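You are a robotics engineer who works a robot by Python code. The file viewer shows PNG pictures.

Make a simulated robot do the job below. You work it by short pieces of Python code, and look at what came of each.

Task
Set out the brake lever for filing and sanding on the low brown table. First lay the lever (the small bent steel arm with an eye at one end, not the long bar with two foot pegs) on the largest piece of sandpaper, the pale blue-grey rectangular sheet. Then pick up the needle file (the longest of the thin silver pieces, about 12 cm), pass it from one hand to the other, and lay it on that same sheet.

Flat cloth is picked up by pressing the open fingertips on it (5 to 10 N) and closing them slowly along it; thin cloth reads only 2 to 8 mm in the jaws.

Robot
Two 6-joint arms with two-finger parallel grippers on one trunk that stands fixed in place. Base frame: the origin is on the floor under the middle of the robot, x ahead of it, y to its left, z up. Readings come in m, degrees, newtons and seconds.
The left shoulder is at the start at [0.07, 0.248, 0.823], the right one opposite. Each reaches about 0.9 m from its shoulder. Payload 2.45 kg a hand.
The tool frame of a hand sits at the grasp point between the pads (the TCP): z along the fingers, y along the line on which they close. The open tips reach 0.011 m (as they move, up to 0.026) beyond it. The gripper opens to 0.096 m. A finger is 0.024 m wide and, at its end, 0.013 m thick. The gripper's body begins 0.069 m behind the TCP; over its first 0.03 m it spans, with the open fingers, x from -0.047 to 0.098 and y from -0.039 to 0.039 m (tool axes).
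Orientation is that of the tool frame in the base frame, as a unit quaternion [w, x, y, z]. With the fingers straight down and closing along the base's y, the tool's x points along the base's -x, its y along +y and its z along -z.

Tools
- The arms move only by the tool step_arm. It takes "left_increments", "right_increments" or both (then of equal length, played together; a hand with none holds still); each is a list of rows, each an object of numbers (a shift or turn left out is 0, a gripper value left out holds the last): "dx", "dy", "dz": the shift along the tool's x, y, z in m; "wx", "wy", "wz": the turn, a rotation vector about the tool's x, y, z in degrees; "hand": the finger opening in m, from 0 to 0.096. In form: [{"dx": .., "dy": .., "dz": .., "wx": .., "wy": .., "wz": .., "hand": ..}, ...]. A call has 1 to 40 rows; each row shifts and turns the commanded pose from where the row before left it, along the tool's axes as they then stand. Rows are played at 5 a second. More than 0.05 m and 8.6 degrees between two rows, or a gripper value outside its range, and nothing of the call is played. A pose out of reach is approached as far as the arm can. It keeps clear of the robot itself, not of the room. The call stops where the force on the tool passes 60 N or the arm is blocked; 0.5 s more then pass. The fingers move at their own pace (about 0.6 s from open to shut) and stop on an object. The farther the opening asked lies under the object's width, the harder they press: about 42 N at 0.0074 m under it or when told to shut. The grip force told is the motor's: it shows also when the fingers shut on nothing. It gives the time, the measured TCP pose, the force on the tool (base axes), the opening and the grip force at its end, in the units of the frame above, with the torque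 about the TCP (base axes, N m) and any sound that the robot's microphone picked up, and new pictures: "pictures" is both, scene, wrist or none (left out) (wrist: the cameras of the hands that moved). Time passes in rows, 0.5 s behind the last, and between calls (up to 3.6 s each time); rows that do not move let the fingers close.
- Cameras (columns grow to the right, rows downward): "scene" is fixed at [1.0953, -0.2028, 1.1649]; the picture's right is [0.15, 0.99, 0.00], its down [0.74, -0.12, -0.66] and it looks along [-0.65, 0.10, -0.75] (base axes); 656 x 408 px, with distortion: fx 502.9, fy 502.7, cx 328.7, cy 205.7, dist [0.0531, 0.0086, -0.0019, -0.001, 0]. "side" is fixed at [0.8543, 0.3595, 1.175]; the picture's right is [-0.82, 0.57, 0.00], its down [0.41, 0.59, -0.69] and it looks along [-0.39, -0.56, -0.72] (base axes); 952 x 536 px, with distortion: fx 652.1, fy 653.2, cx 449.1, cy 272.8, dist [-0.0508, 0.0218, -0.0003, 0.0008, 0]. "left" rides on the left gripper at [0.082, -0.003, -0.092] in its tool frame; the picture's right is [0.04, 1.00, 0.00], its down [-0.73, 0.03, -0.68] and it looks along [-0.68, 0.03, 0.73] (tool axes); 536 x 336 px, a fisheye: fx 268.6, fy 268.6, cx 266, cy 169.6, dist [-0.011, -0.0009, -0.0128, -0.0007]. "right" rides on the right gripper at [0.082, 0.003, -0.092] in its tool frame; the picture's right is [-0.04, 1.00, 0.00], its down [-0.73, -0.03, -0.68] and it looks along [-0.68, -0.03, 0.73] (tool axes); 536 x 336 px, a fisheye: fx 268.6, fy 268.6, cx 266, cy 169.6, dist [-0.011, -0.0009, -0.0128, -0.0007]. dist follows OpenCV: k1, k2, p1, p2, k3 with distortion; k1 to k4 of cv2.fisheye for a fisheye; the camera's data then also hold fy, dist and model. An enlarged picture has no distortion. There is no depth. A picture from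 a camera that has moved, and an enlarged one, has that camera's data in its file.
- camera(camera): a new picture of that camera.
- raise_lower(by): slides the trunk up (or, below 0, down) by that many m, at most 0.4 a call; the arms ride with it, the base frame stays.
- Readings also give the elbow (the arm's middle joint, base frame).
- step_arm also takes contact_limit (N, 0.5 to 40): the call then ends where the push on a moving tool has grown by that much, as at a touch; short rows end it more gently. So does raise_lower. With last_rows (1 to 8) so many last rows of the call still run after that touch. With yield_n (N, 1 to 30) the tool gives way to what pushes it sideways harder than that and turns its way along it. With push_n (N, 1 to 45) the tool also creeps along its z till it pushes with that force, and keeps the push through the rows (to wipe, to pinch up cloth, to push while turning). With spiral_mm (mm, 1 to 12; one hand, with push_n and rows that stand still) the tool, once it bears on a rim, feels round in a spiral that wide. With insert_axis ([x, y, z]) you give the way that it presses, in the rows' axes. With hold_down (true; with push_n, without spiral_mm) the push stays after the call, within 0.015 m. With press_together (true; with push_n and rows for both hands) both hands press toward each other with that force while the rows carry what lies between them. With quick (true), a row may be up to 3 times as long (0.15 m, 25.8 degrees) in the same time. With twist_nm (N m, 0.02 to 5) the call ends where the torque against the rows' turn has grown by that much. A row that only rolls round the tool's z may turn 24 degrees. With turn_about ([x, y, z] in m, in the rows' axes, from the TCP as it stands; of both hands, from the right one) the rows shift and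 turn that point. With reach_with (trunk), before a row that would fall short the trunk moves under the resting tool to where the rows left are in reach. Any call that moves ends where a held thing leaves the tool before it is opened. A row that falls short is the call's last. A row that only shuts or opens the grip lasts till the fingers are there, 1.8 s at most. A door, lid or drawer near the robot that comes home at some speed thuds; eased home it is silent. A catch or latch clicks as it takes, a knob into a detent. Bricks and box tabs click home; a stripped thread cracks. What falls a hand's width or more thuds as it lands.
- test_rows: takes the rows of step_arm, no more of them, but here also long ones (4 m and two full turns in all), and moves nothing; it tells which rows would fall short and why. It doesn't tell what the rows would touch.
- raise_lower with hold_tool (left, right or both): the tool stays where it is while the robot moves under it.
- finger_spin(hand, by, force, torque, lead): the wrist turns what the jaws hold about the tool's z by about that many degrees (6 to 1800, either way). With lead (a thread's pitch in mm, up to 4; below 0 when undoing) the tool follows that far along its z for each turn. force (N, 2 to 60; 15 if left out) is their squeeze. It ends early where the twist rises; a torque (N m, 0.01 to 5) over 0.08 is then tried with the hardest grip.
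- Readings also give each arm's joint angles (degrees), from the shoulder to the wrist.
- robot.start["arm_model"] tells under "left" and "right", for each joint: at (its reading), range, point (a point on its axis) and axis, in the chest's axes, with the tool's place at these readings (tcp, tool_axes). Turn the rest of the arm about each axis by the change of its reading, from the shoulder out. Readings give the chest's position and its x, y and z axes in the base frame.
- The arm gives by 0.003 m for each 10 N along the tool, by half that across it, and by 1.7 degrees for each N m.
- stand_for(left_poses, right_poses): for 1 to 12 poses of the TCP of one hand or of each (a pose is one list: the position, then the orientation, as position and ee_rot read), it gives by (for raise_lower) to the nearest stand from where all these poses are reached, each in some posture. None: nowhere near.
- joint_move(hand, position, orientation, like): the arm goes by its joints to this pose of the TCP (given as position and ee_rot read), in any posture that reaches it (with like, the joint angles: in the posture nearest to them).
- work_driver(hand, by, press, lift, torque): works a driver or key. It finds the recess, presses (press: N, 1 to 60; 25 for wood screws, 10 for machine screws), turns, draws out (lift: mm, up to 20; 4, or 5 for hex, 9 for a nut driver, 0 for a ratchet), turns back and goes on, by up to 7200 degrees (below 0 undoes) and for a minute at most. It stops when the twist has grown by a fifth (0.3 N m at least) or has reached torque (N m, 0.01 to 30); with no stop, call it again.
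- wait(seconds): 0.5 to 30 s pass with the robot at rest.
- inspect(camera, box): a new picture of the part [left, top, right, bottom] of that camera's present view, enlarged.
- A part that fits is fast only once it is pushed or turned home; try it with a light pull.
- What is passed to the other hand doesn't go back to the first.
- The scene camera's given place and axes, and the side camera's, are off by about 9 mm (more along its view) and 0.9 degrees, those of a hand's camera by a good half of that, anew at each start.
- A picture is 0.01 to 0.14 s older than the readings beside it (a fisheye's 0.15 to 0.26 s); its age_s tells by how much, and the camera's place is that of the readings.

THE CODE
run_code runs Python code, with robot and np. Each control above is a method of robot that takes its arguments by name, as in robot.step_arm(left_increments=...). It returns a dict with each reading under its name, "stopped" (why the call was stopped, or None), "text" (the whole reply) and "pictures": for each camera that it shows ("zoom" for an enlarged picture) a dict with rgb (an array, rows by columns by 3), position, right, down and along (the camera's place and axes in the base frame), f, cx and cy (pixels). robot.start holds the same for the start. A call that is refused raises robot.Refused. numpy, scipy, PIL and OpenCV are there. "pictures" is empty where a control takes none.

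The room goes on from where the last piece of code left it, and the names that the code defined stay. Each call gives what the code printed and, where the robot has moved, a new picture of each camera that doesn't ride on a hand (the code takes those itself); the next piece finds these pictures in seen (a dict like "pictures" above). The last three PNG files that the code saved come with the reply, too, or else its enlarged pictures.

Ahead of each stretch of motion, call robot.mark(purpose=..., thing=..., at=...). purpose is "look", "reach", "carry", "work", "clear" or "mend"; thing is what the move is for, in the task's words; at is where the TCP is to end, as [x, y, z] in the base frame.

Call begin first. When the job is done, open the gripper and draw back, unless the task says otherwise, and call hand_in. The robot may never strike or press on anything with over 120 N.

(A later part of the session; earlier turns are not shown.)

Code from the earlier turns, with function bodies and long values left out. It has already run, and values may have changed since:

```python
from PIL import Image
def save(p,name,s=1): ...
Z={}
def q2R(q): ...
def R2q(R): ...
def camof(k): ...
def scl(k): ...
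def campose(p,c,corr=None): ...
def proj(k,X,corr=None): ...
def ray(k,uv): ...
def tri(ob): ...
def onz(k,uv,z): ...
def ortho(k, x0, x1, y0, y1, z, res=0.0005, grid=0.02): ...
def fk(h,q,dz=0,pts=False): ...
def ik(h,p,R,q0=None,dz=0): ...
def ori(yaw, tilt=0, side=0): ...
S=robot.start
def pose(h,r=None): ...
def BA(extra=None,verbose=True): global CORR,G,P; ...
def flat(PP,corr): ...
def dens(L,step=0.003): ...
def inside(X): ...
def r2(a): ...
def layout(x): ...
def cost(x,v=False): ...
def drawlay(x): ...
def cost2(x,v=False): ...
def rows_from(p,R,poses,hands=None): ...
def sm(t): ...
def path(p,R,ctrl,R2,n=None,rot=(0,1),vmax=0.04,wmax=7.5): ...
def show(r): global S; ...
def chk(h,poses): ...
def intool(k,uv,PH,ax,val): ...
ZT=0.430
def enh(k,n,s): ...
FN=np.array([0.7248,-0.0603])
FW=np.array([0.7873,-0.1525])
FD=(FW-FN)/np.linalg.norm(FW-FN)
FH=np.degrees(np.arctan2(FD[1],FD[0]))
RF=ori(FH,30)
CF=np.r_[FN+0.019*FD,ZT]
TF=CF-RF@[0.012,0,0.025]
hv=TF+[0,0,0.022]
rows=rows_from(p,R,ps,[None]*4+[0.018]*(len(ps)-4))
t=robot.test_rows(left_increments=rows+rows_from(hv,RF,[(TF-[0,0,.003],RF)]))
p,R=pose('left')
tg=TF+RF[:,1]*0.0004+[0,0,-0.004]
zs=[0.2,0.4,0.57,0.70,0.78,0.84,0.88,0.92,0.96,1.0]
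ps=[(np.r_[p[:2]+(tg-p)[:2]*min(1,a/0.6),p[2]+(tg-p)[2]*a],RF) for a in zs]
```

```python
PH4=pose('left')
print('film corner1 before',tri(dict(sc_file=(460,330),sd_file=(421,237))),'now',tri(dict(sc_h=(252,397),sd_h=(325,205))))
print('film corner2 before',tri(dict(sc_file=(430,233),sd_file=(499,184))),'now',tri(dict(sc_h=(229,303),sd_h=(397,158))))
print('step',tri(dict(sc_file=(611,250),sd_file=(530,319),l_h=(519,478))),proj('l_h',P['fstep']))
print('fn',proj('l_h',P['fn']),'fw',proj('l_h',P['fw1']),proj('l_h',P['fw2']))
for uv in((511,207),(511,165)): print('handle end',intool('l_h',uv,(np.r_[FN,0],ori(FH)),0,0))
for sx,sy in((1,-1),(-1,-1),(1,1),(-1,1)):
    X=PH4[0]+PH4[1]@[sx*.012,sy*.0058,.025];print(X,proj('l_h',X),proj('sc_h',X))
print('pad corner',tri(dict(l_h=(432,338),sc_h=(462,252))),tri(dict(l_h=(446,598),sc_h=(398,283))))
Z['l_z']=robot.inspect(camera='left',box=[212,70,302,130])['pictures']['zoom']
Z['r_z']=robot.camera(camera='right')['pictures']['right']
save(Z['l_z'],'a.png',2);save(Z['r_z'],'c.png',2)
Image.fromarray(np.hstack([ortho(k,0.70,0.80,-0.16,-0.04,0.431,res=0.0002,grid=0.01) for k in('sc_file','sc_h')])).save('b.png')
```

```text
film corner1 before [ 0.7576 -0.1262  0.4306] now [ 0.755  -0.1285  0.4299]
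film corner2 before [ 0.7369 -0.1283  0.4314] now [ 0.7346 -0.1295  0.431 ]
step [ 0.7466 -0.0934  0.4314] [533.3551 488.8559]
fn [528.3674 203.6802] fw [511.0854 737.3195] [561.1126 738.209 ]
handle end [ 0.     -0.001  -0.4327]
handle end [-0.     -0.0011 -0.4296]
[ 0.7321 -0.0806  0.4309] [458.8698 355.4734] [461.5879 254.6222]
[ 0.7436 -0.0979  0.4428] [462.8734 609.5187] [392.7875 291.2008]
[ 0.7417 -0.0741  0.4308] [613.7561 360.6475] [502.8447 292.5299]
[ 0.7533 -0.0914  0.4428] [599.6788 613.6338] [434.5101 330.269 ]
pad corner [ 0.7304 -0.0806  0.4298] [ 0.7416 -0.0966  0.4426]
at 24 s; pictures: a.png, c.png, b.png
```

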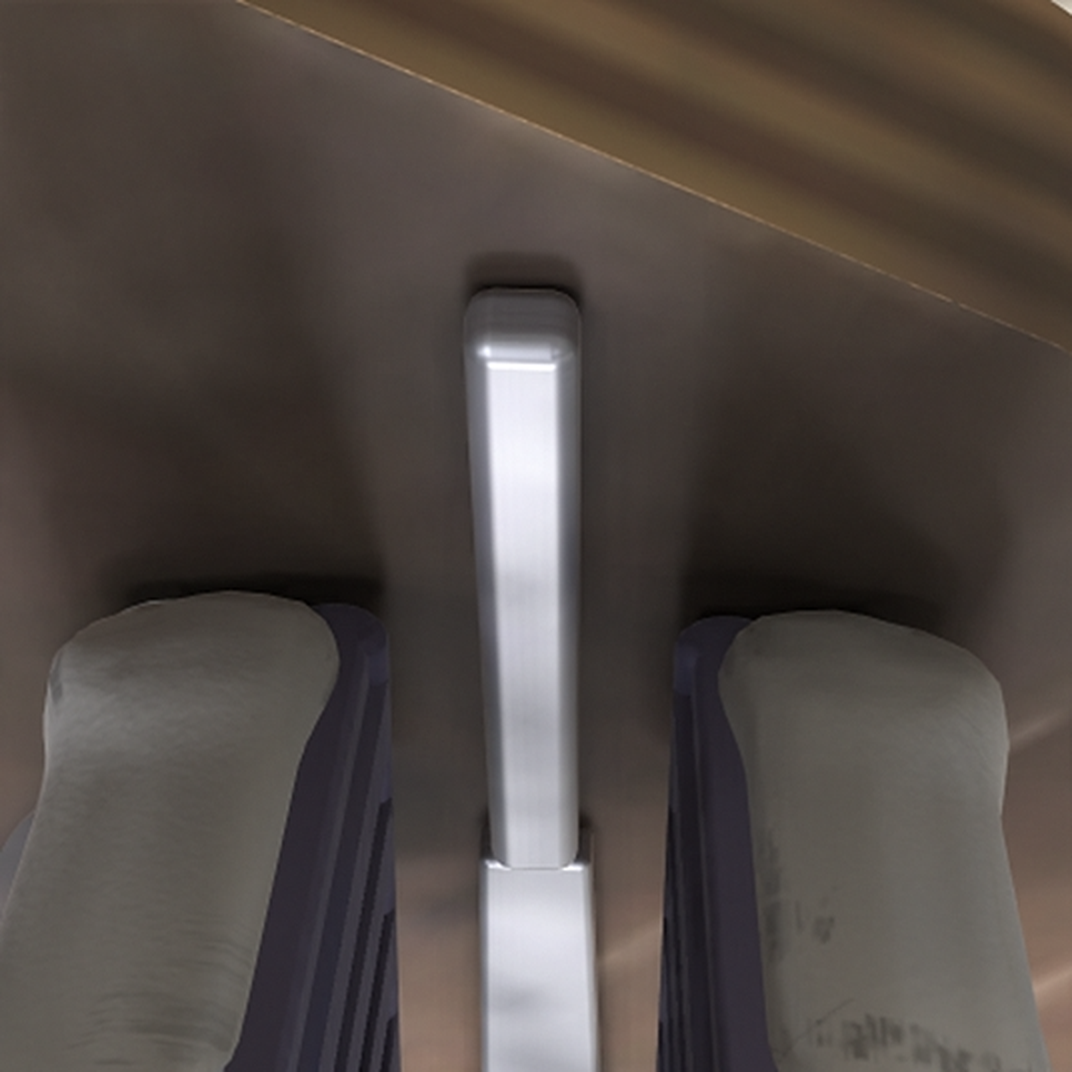

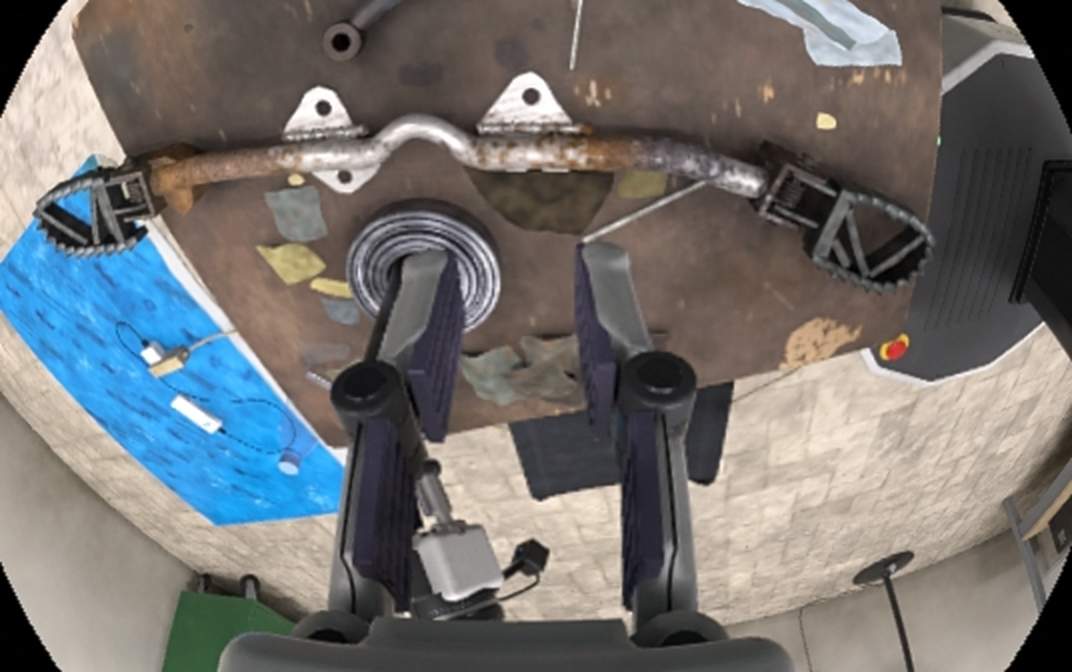

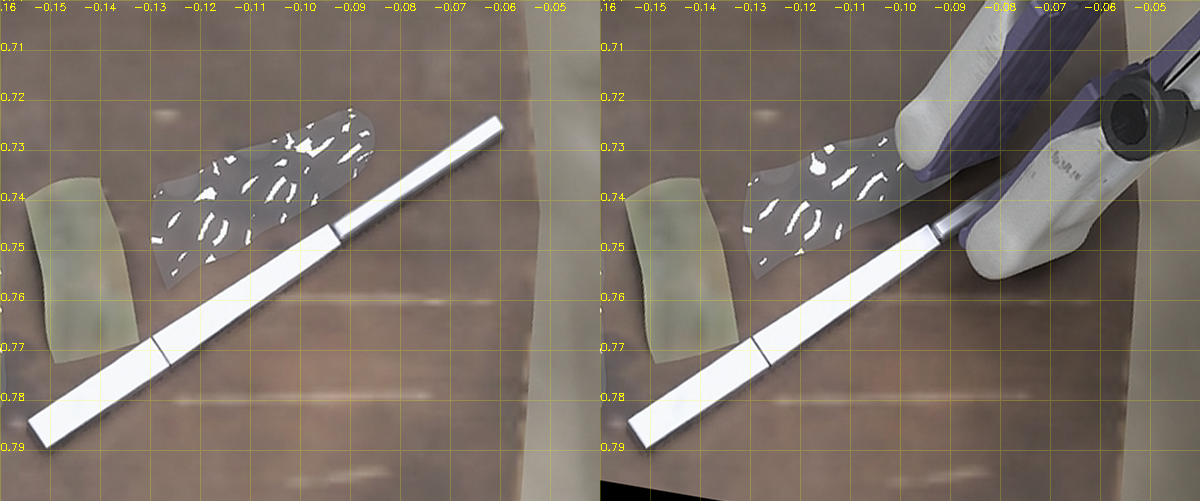

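```python
p,R=pose('left')
d=R.T@np.array([0,0,-0.0009])
robot.mark(purpose='reach',thing='needle file',at=(p+[0,0,-0.0009]).tolist())
show(robot.step_arm(left_increments=[dict(dx=float(d[0]),dy=float(d[1]),dz=float(d[2])),{'hand':0.0},{},{}]))
PGF=pose('left')
Z['l_h']=robot.inspect(camera='left',box=[180,60,340,220])['pictures']['zoom']
Z['sc_h']=robot.inspect(camera='scene',box=[320,300,430,380])['pictures']['zoom']
save(Z['l_h'],'a.png',2);save(Z['sc_h'],'b.png',1.5)
```

```text
time_s: 24.9
left_position: [0.7341, -0.0745, 0.4576]
left_ee_rot: [0.226, 0.455, 0.852, -0.121]
left_force: [0.5, 0.6, 2.5]
left_mean force: [0.62, 0.7, 2.2]
left_torque: [-0.01, 0.01, 0.03]
left_opening: 0.0041
left_finger_force: 39.3
left_joint angles: [89.7, -21.4, 0.0, 34.0, 30.1, -34.0, -56.8]
left_elbow: [0.4182, 0.1117, 0.79]
right_position: [0.576, -0.3008, 0.6113]
right_ee_rot: [-0.002, -0.63, 0.776, 0.0]
right_force: [0.2, 0.6, -0.3]
right_mean force: [0.04, 0.29, -0.25]
right_torque: [0.0, 0.0, -0.02]
right_opening: 0.03
right_finger_force: 0.2
right_joint angles: [132.8, 7.9, 0.0, 96.7, -9.5, -36.2, -76.4]
right_elbow: [0.3636, -0.3002, 1.055]
left joints allow a turn about the tool's z of: [110.0, -230.0]
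trunk travel left (down, up): [-0.308, 0.532]
chest position: [0.0035, -0.001, 0.8241]
chest axes: [[1.0, 0.0001, -0.0045], [0.0, 1.0, 0.0011], [0.0045, -0.0011, 1.0]]
at 25 s; pictures: scene, side, a.png, b.png
```

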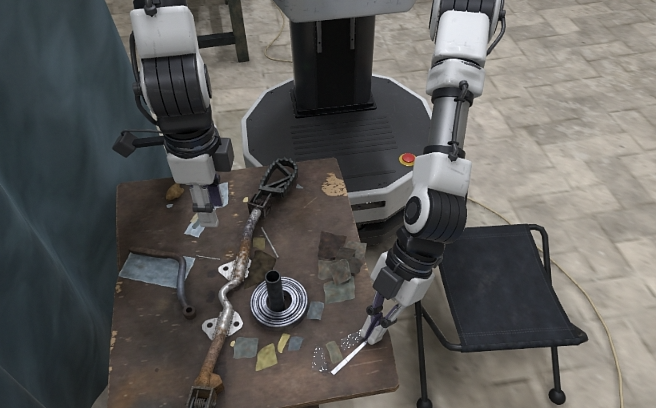

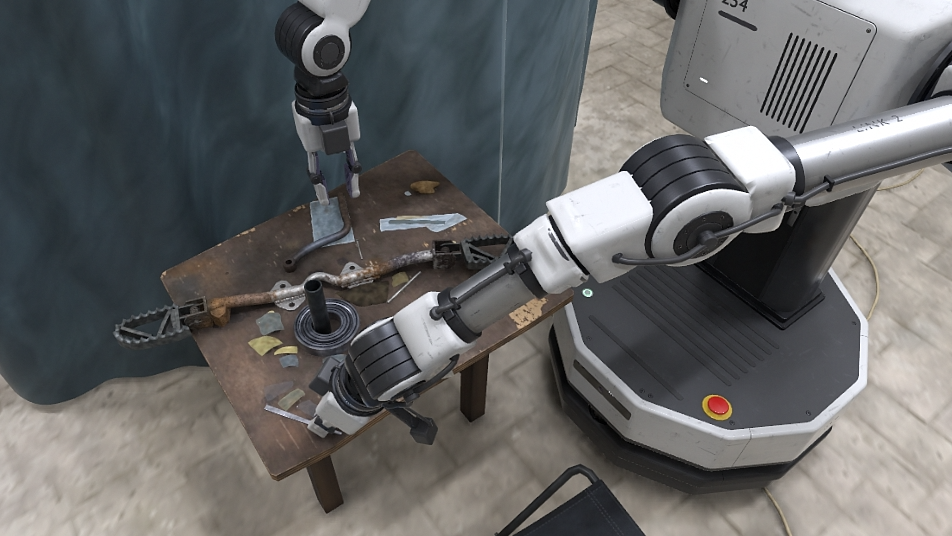

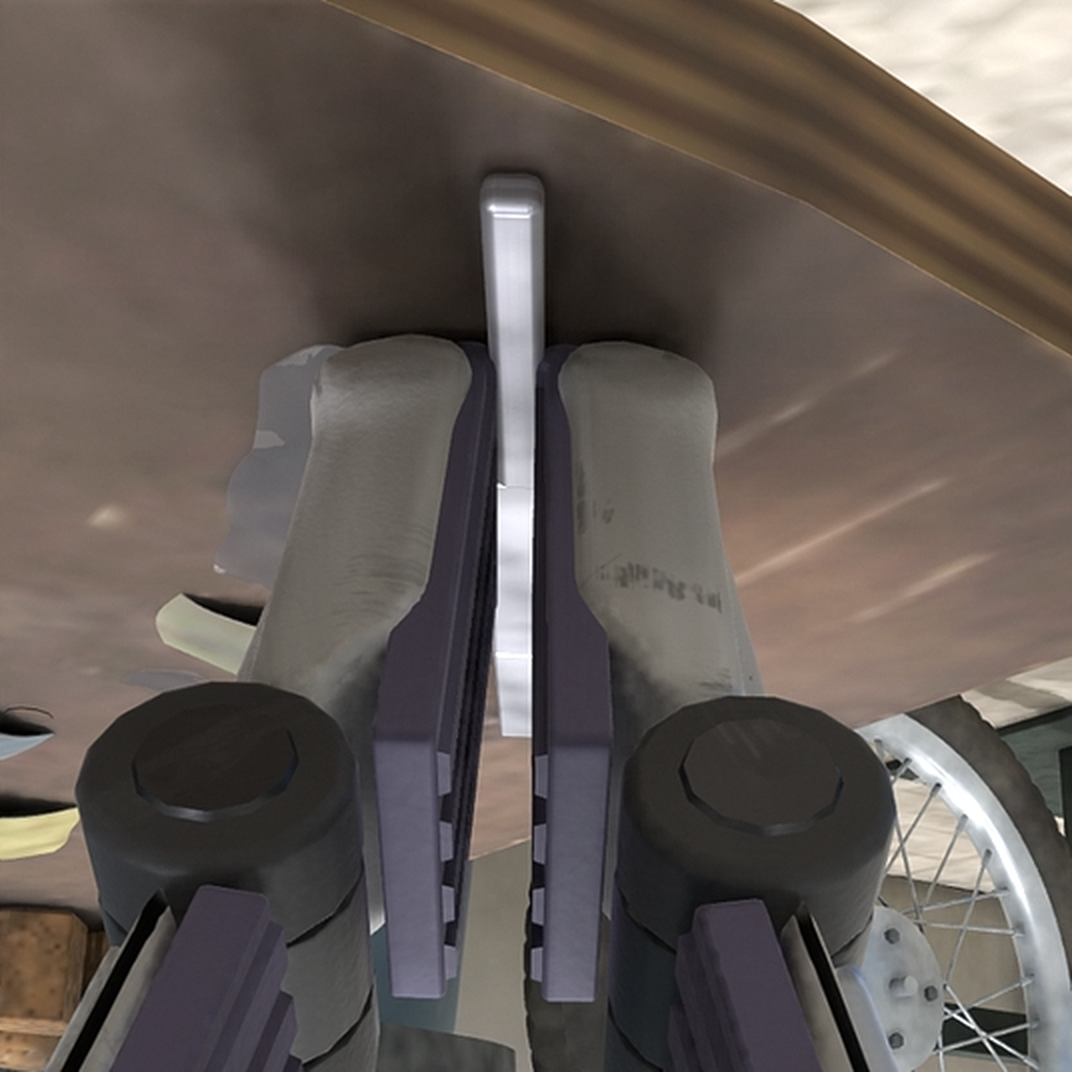

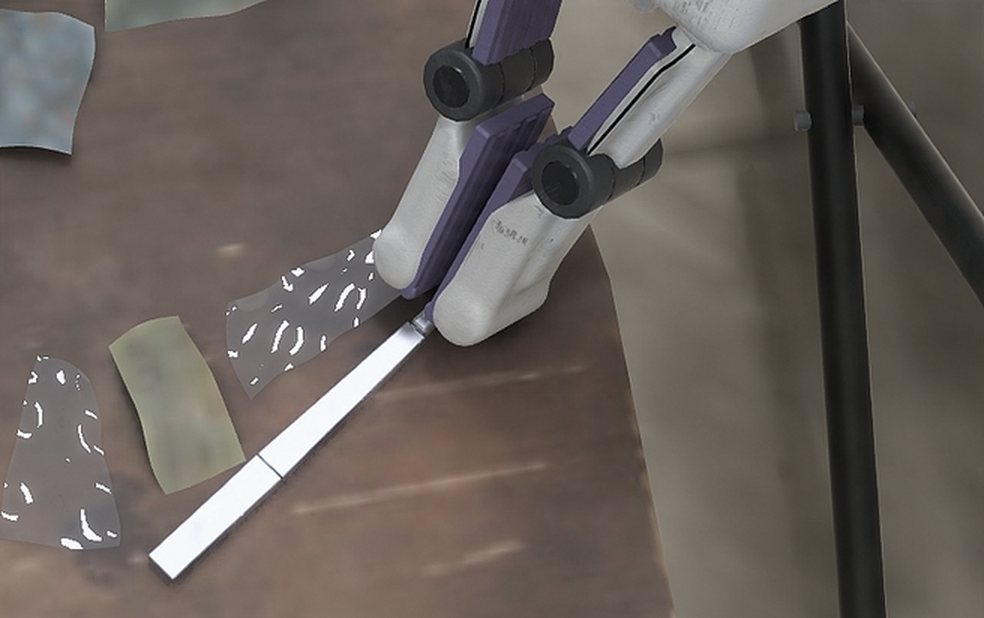

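```python
p,R=pose('left')
for pp,hd in(([.68,-.06,.55],-80),([.68,-.052,.54],-80),([.675,-.055,.53],-85),([.67,-.055,.53],-90)):
    q,e=ik('left',np.array(pp),ori(hd,30),S['left_joint angles']);print(pp,hd,q.round(1),round(e,4))
    pr=np.array(pp)+0.07*np.r_[r2(hd)[:,0],0]
    q,e=ik('right',pr,ori(hd+180),S['right_joint angles']);print('   R',pr,q.round(1),round(e,4))
HL=np.array([.675,-.054,.54]);HH=-85
ps=path(p,R,[p+[0,0,0.012],p+[-0.004,0.002,0.024]],R,n=4)
robot.mark(purpose='carry',thing='needle file',at=HL.tolist())
show(robot.step_arm(left_increments=rows_from(p,R,ps)))
Z['l_h2']=robot.inspect(camera='left',box=[180,60,340,220])['pictures']['zoom']
Z['sc_h2']=robot.inspect(camera='scene',box=[320,300,430,380])['pictures']['zoom']
Z['sd_h2']=robot.inspect(camera='side',box=[245,370,405,470])['pictures']['zoom']
save(Z['l_h2'],'a.png',2);save(Z['sc_h2'],'b.png',1.5);save(Z['sd_h2'],'c.png')
```

```text
[0.68, -0.06, 0.55] -80 [108.2 -21.2   0.   57.1  48.9 -44.4 -93.3] 0.0
   R [ 0.6922 -0.1289  0.55  ] [109.5 -11.9   0.   55.9   4.9 -53.3 -91.7] 0.0
[0.68, -0.052, 0.54] -80 [107.4 -20.4   0.   57.5  49.2 -43.7 -94.8] 0.0
   R [ 0.6922 -0.1209  0.54  ] [108.1 -12.6   0.   54.7   4.9 -53.1 -90.9] 0.0
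[0.675, -0.055, 0.53] -85 [105.3 -20.2   0.   55.   47.4 -46.2 -97.8] 0.0
   R [ 0.6811 -0.1247  0.53  ] [109.  -12.7   0.   59.    5.4 -49.7 -86.5] 0.0
[0.67, -0.055, 0.53] -90 [ 104.5  -19.9    0.    53.3   45.9  -49.3 -100.8] 0.0
   R [ 0.67  -0.125  0.53 ] [110.8 -13.1   0.   63.3   6.3 -47.2 -82. ] 0.0
time_s: 26.1
left_position: [0.7298, -0.0731, 0.4803]
left_ee_rot: [0.225, 0.456, 0.852, -0.122]
left_force: [0.2, -0.4, 1.7]
left_torque: [0.01, 0.03, 0.0]
left_opening: 0.0041
left_finger_force: 40.0
left_joint angles: [95.1, -22.0, 0.0, 41.1, 34.7, -32.8, -60.0]
left_elbow: [0.4177, 0.1069, 0.8224]
right_position: [0.5761, -0.3008, 0.6113]
right_ee_rot: [-0.002, -0.631, 0.776, 0.0]
right_force: [0.0, 0.7, 1.0]
right_torque: [0.01, 0.01, -0.04]
right_opening: 0.03
right_finger_force: 0.1
right_joint angles: [132.8, 7.8, 0.0, 96.7, -9.4, -36.2, -76.4]
right_elbow: [0.3636, -0.3002, 1.055]
left joints allow a turn about the tool's z of: [110.0, -230.0]
trunk travel left (down, up): [-0.308, 0.532]
chest position: [0.0036, -0.0011, 0.8241]
chest axes: [[1.0, 0.0, -0.0047], [0.0, 1.0, 0.0012], [0.0047, -0.0012, 1.0]]
at 26 s; pictures: scene, side, a.png, b.png, c.png
```

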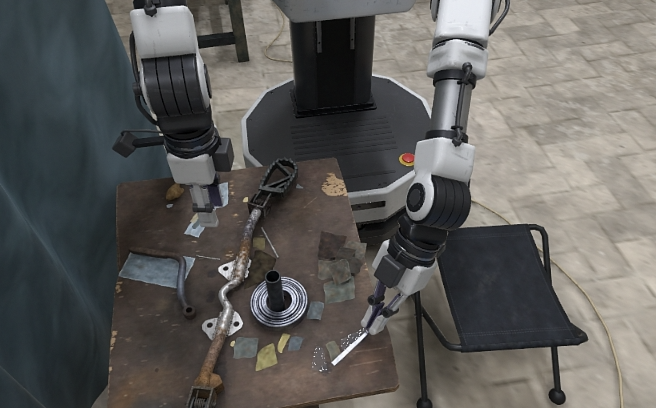

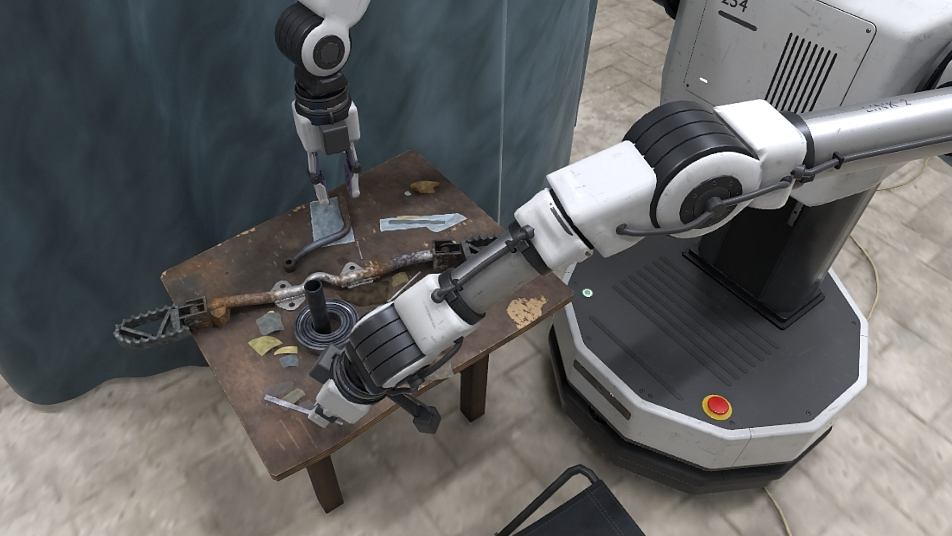

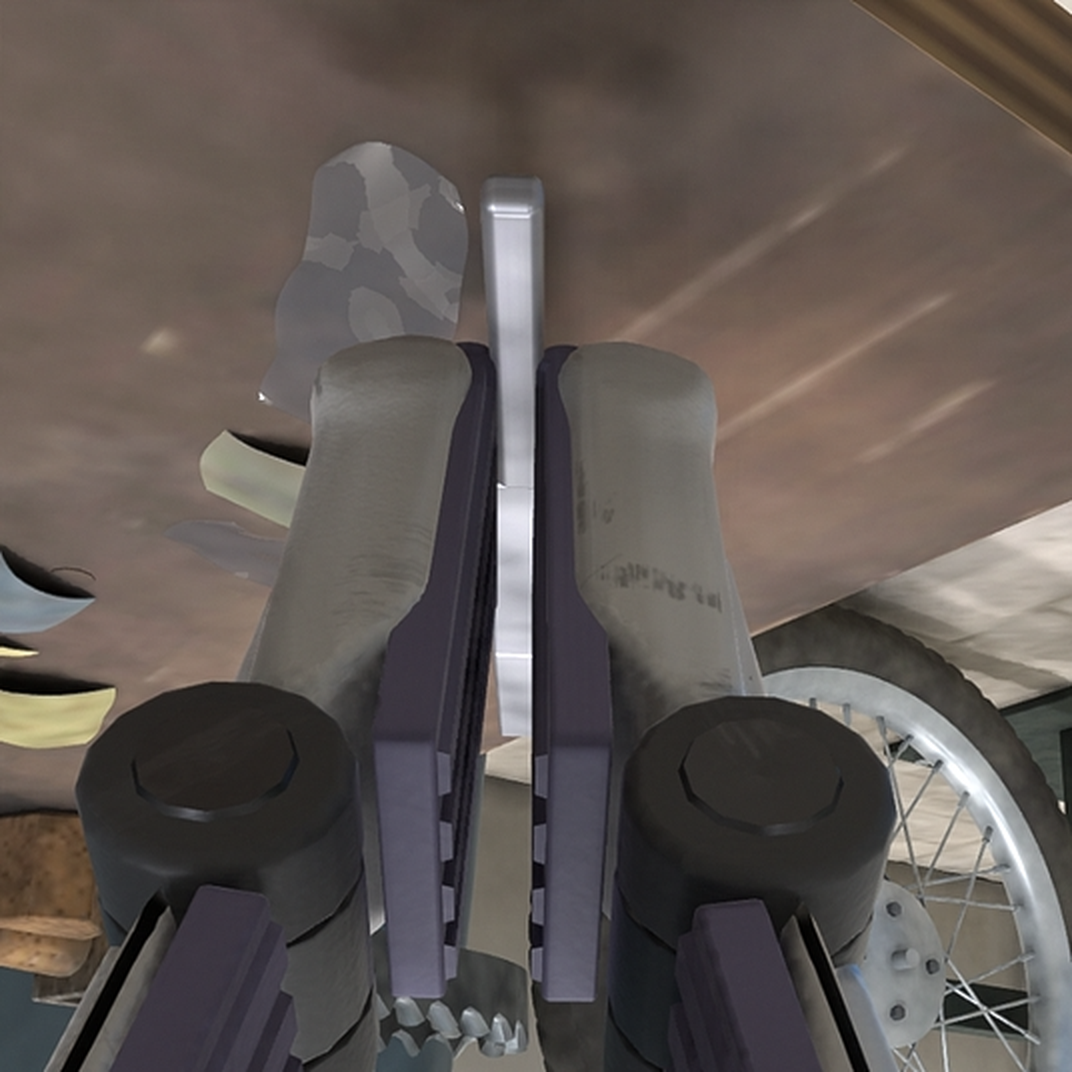

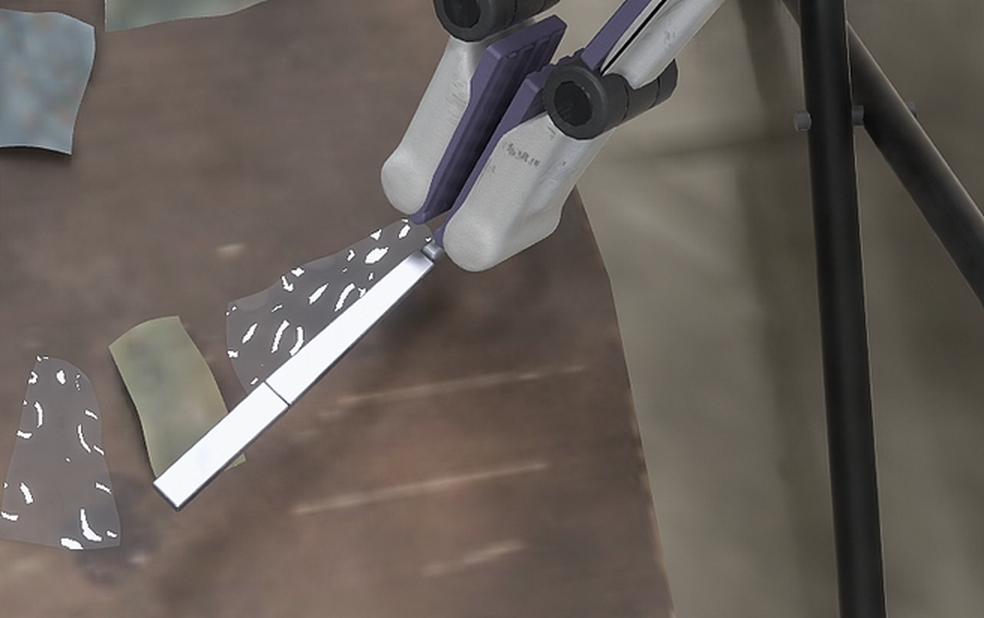

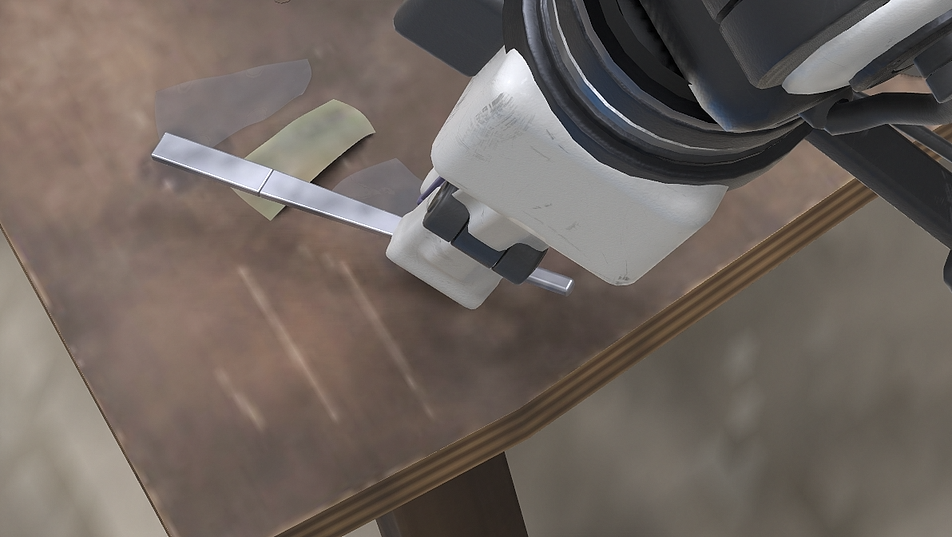

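```python
fN=PGF[1].T@(np.r_[FN,0.431]-PGF[0]);fW=PGF[1].T@(np.r_[FW,0.431]-PGF[0]);print(fN,fW)
HL=np.array([.675,-.057,.545]);RL=ori(-87,30)
a=HL+RL@fN;b=HL+RL@fW;d=(b-a)/np.linalg.norm(b-a);g=a+0.088*d;hd=np.degrees(np.arctan2(-d[1],-d[0]));print(a,b,g,hd)
GR=g+[0,0,0.0222];RR=ori(hd)
pl,Rl=pose('left');pr,Rr=pose('right')
N=11
psl=path(pl,Rl,[pl+[-0.012,0.005,0.035],HL],RL,n=8);psl+= [psl[-1]]*(N-8)
hv=GR+[0,0,0.022]
psr=path(pr,Rr,[hv+[-0.02,-0.035,0.05],hv+[0,0,0.035],hv],RR,n=N,rot=(0,0.8))
rl=rows_from(pl,Rl,psl);rr=rows_from(pr,Rr,psr,[None]*3+[0.02]*(N-3))
print(max(np.linalg.norm([r['dx'],r['dy'],r['dz']]) for r in rr))
t=robot.test_rows(left_increments=rl+[{}],right_increments=rr+[{'dz':0.025}]);print(t['text'])
if 'every row' in t['text']:
    robot.mark(purpose='carry',thing='needle file',at=HL.tolist())
    show(robot.step_arm(left_increments=rl,right_increments=rr))
    Z['r_o']=robot.inspect(camera='right',box=[170,60,340,230])['pictures']['zoom']
    Z['l_o']=robot.inspect(camera='left',box=[180,60,340,220])['pictures']['zoom']
    Z['sc_o']=robot.inspect(camera='scene',box=[300,230,420,310])['pictures']['zoom']
    Z['sd_o']=robot.inspect(camera='side',box=[270,260,430,370])['pictures']['zoom']
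    save(Z['r_o'],'a.png',2);save(Z['sc_o'],'b.png',1.5);save(Z['sd_o'],'c.png')
    pl,Rl=pose('left')
    for k in('r_o','sc_o','sd_o'): print(k,proj(k,pl+Rl@fW),proj(k,pl+Rl@fN))
```

```text
[0.0279 0.0002 0.0147] [-0.0688  0.0009  0.0699]
[ 0.6743 -0.0402  0.5183] [ 0.6808 -0.1514  0.5188] [ 0.6794 -0.128   0.5187] 93.34809784838502
0.030195829026561257
every row is in reach
time_s: 28.6
left_position: [0.6768, -0.056, 0.5468]
left_ee_rot: [0.191, 0.663, 0.702, -0.177]
left_force: [-0.4, -1.2, 0.3]
left_torque: [-0.04, 0.02, 0.03]
left_opening: 0.0041
left_finger_force: 39.6
left_joint angles: [107.7, -20.5, 0.0, 56.0, 47.8, -47.9, -98.8]
left_elbow: [0.4149, 0.1142, 0.8975]
right_position: [0.6793, -0.1281, 0.5629]
right_ee_rot: [0.001, 0.726, -0.688, -0.001]
right_force: [0.9, 0.4, 0.4]
right_torque: [0.0, 0.0, 0.02]
right_opening: 0.02
right_finger_force: 0.1
right_joint angles: [114.1, -12.7, 0.0, 62.9, 6.8, -50.8, -85.7]
right_elbow: [0.4184, -0.1662, 0.9455]
left joints allow a turn about the tool's z of: [70.0, -270.0]
right joints allow a turn about the tool's z of: [250.0, -80.0]
trunk travel left (down, up): [-0.308, 0.532]
chest position: [0.0039, -0.0004, 0.8241]
chest axes: [[1.0, 0.0, -0.005], [0.0, 1.0, 0.0004], [0.005, -0.0004, 1.0]]
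r_o [502.9793 233.1593] [587.4232 977.9564]
sc_o [196.5262 402.3801] [741.6529 294.5793]
sd_o [364.9024 338.1628] [609.8657 621.9166]
at 29 s; pictures: scene, side, a.png, b.png, c.png
```

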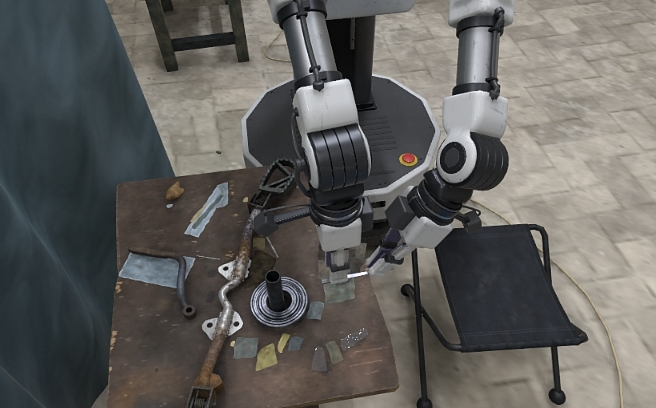

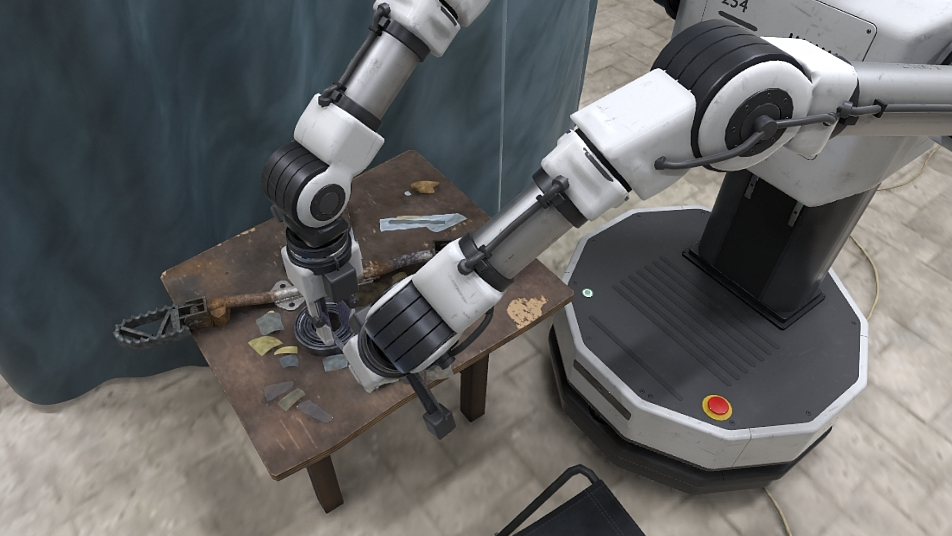

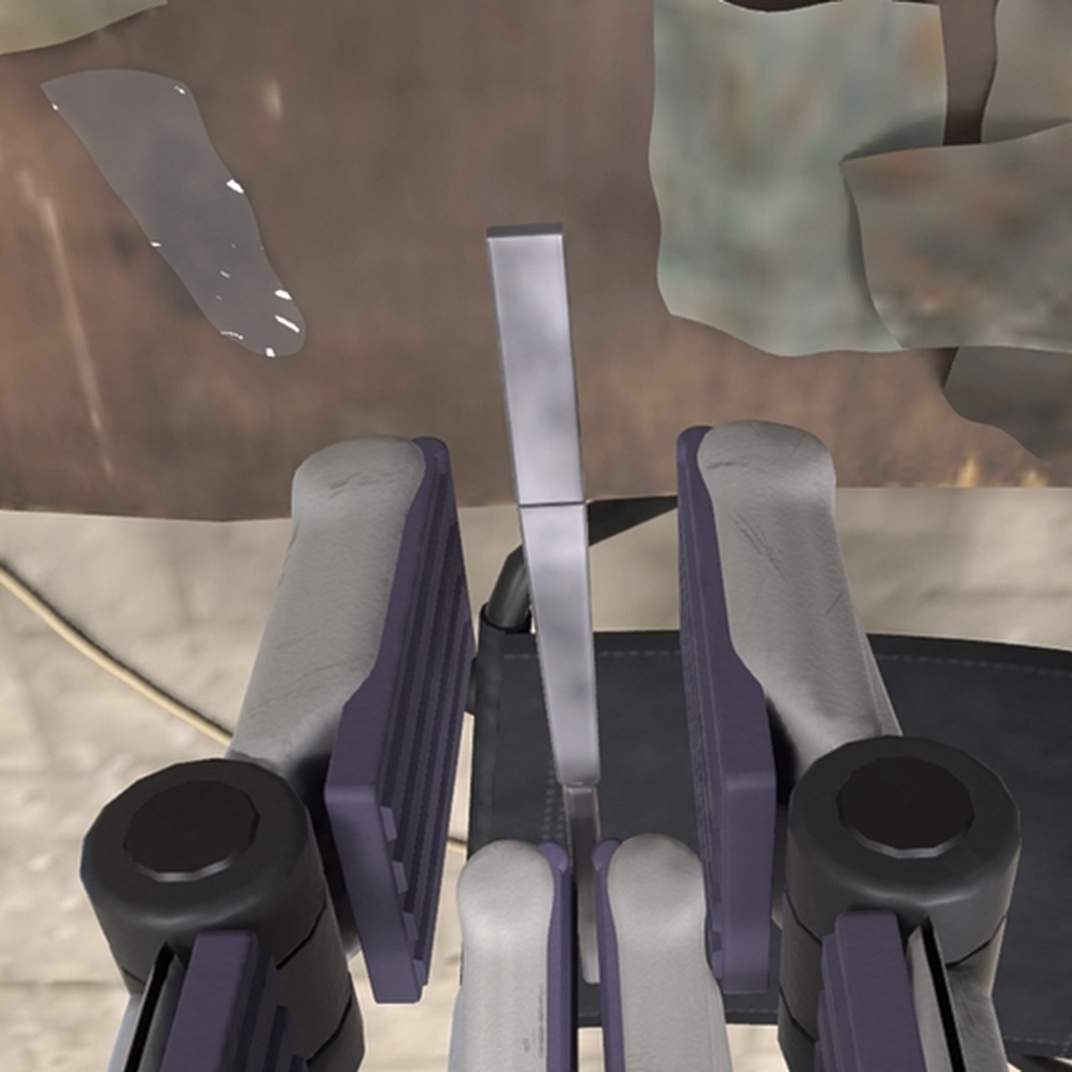

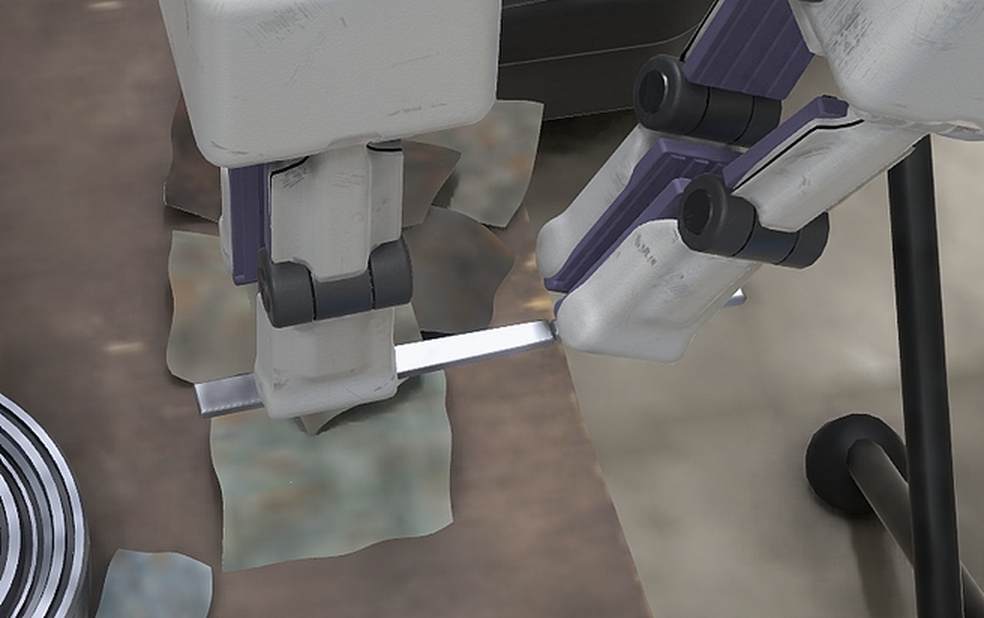

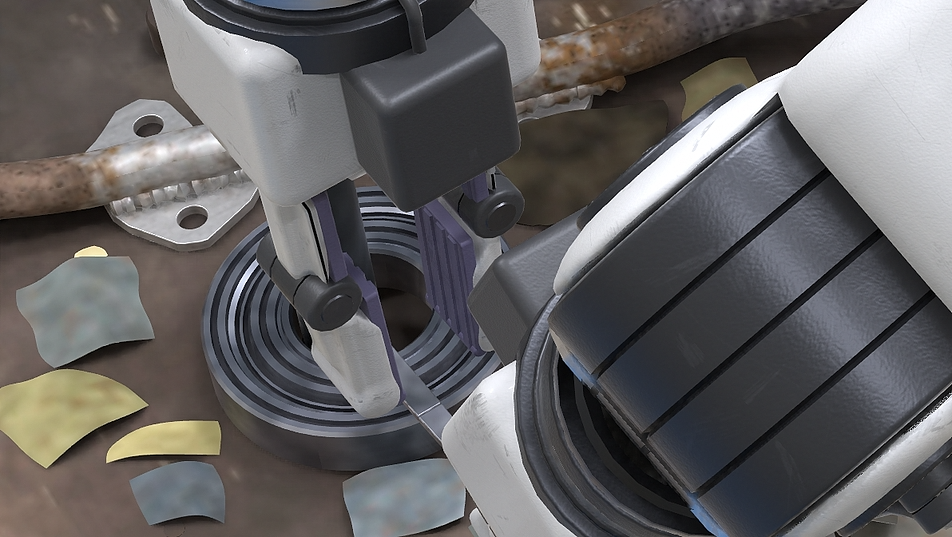

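```python
PR=pose('right');PLf=pose('left')
tt=lambda X:PR[1].T@(X-PR[0])
e=tri(dict(r_o=(525,235),sc_o=(199,399)));s_=tri(dict(r_o=(578,782),sc_o=(551,331)));m_=tri(dict(r_o=(552,505),sd_o=(429,410)))
print('end',e,tt(e),'mid',m_,tt(m_),'step',s_,tt(s_))
print('kin',tt(PLf[0]+PLf[1]@fW),tt(PLf[0]+PLf[1]@fN))
for uv,x in(((447,440),.012),((477,660),-.012),((677,430),.012),((681,650),-.012),((190,827),.0134),((906,803),.0134)): print(intool('r_o',uv,PR,0,x))
print('pad tip',tt(tri(dict(r_o=(679,427),sc_o=(240,285)))),tt(tri(dict(r_o=(681,650),sd_o=(472,356)))))
save(Z['l_o'],'a.png',2)
```

```text
end [ 0.6815 -0.1496  0.5193] [ 0.0216 -0.0011  0.0436] mid [ 0.6802 -0.1204  0.5206] [-0.0076 -0.0014  0.0423] step [ 0.6774 -0.0782  0.5194] [-0.0499 -0.0009  0.0435]
kin [ 0.0225 -0.0029  0.0419] [-0.0889 -0.0017  0.0428]
[ 0.012  -0.0079  0.0245]
[-0.012  -0.0078  0.0229]
[0.012  0.0121 0.0246]
[-0.012   0.012   0.0232]
[ 0.0134 -0.0208 -0.0218]
[ 0.0134  0.025  -0.0219]
pad tip [0.0103 0.0124 0.0275] [-0.0127  0.011   0.0245]
at 29 s; pictures: a.png
```

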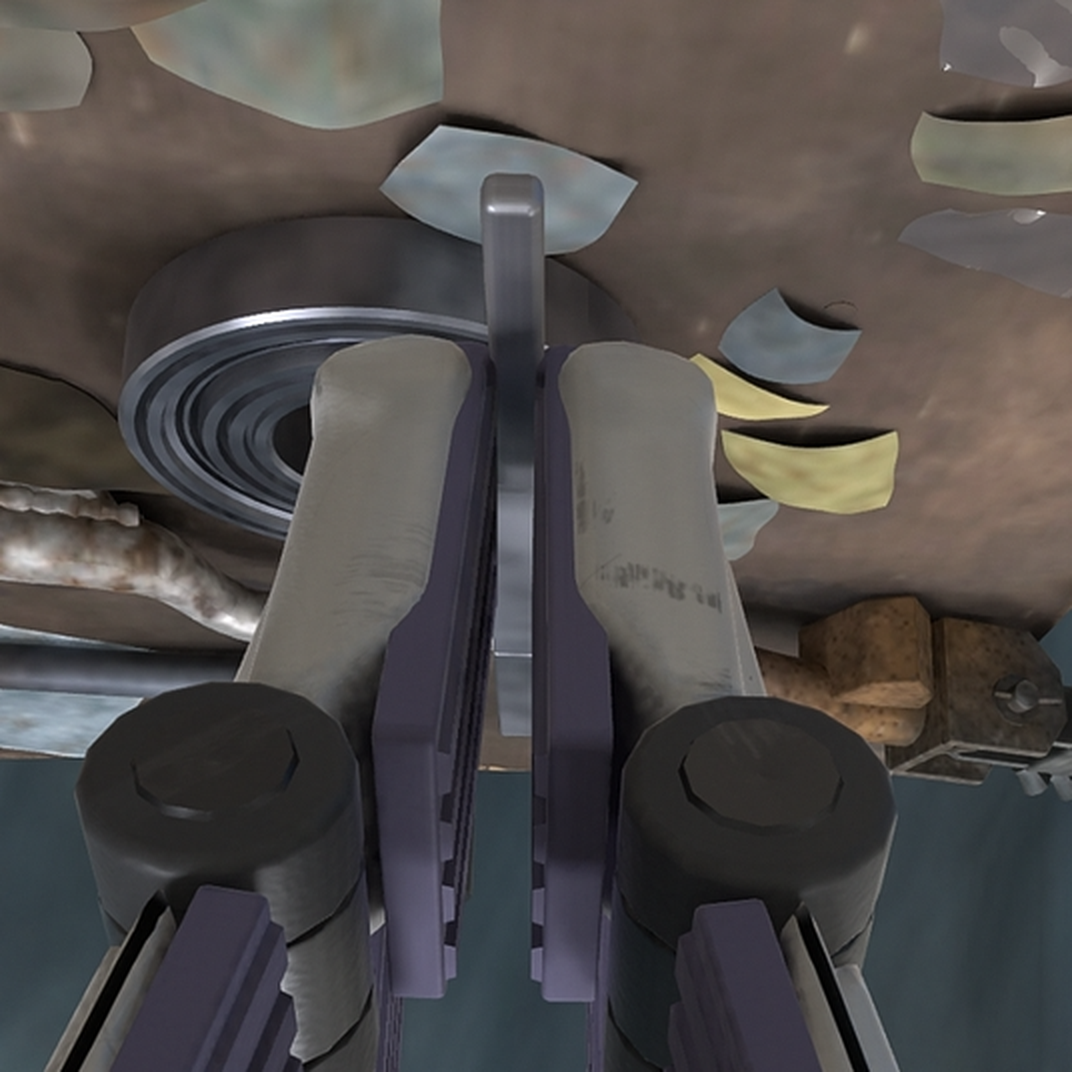

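```python
p,R=pose('right')
tg=p+R@[-0.0005,-0.003,0.0213]
ps=path(p,R,[p+R@[-0.0005,-0.003,0.008],tg],R,n=4)
robot.mark(purpose='reach',thing='needle file',at=tg.tolist())
show(robot.step_arm(right_increments=rows_from(p,R,ps)))
Z['r_o']=robot.inspect(camera='right',box=[170,60,340,230])['pictures']['zoom']
Z['sc_o']=robot.inspect(camera='scene',box=[300,230,420,310])['pictures']['zoom']
Z['sd_o']=robot.inspect(camera='side',box=[290,300,400,375])['pictures']['zoom']
save(Z['r_o'],'a.png',2);save(Z['sc_o'],'b.png',1.5);save(Z['sd_o'],'c.png')
PR=pose('right');PLf=pose('left');print('kin',tt(PLf[0]+PLf[1]@fW),tt(PLf[0]+PLf[1]@fN))
```

```text
time_s: 29.8
left_position: [0.6768, -0.0561, 0.5466]
left_ee_rot: [0.191, 0.663, 0.702, -0.177]
left_force: [0.3, -0.5, 0.2]
left_torque: [0.02, -0.03, 0.01]
left_opening: 0.0041
left_finger_force: 39.8
left_joint angles: [107.7, -20.5, 0.0, 56.0, 47.8, -47.9, -98.8]
left_elbow: [0.4149, 0.1142, 0.8975]
right_position: [0.6838, -0.1268, 0.5416]
right_ee_rot: [0.001, 0.726, -0.688, -0.001]
right_force: [-0.5, 0.0, -1.0]
right_torque: [-0.03, 0.01, -0.04]
right_opening: 0.02
right_finger_force: 0.0
right_joint angles: [111.1, -12.6, 0.0, 60.5, 5.9, -50.2, -85.1]
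right_elbow: [0.4229, -0.1646, 0.9279]
right joints allow a turn about the tool's z of: [250.0, -80.0]
trunk travel left (down, up): [-0.308, 0.532]
chest position: [0.0045, 0.0004, 0.8227]
chest axes: [[1.0, 0.0, -0.0051], [0.0, 1.0, 0.0004], [0.0051, -0.0004, 1.0]]
kin [0.0236 0.0017 0.0208] [-0.0877  0.0029  0.0217]
at 30 s; pictures: scene, side, a.png, b.png, c.png
```

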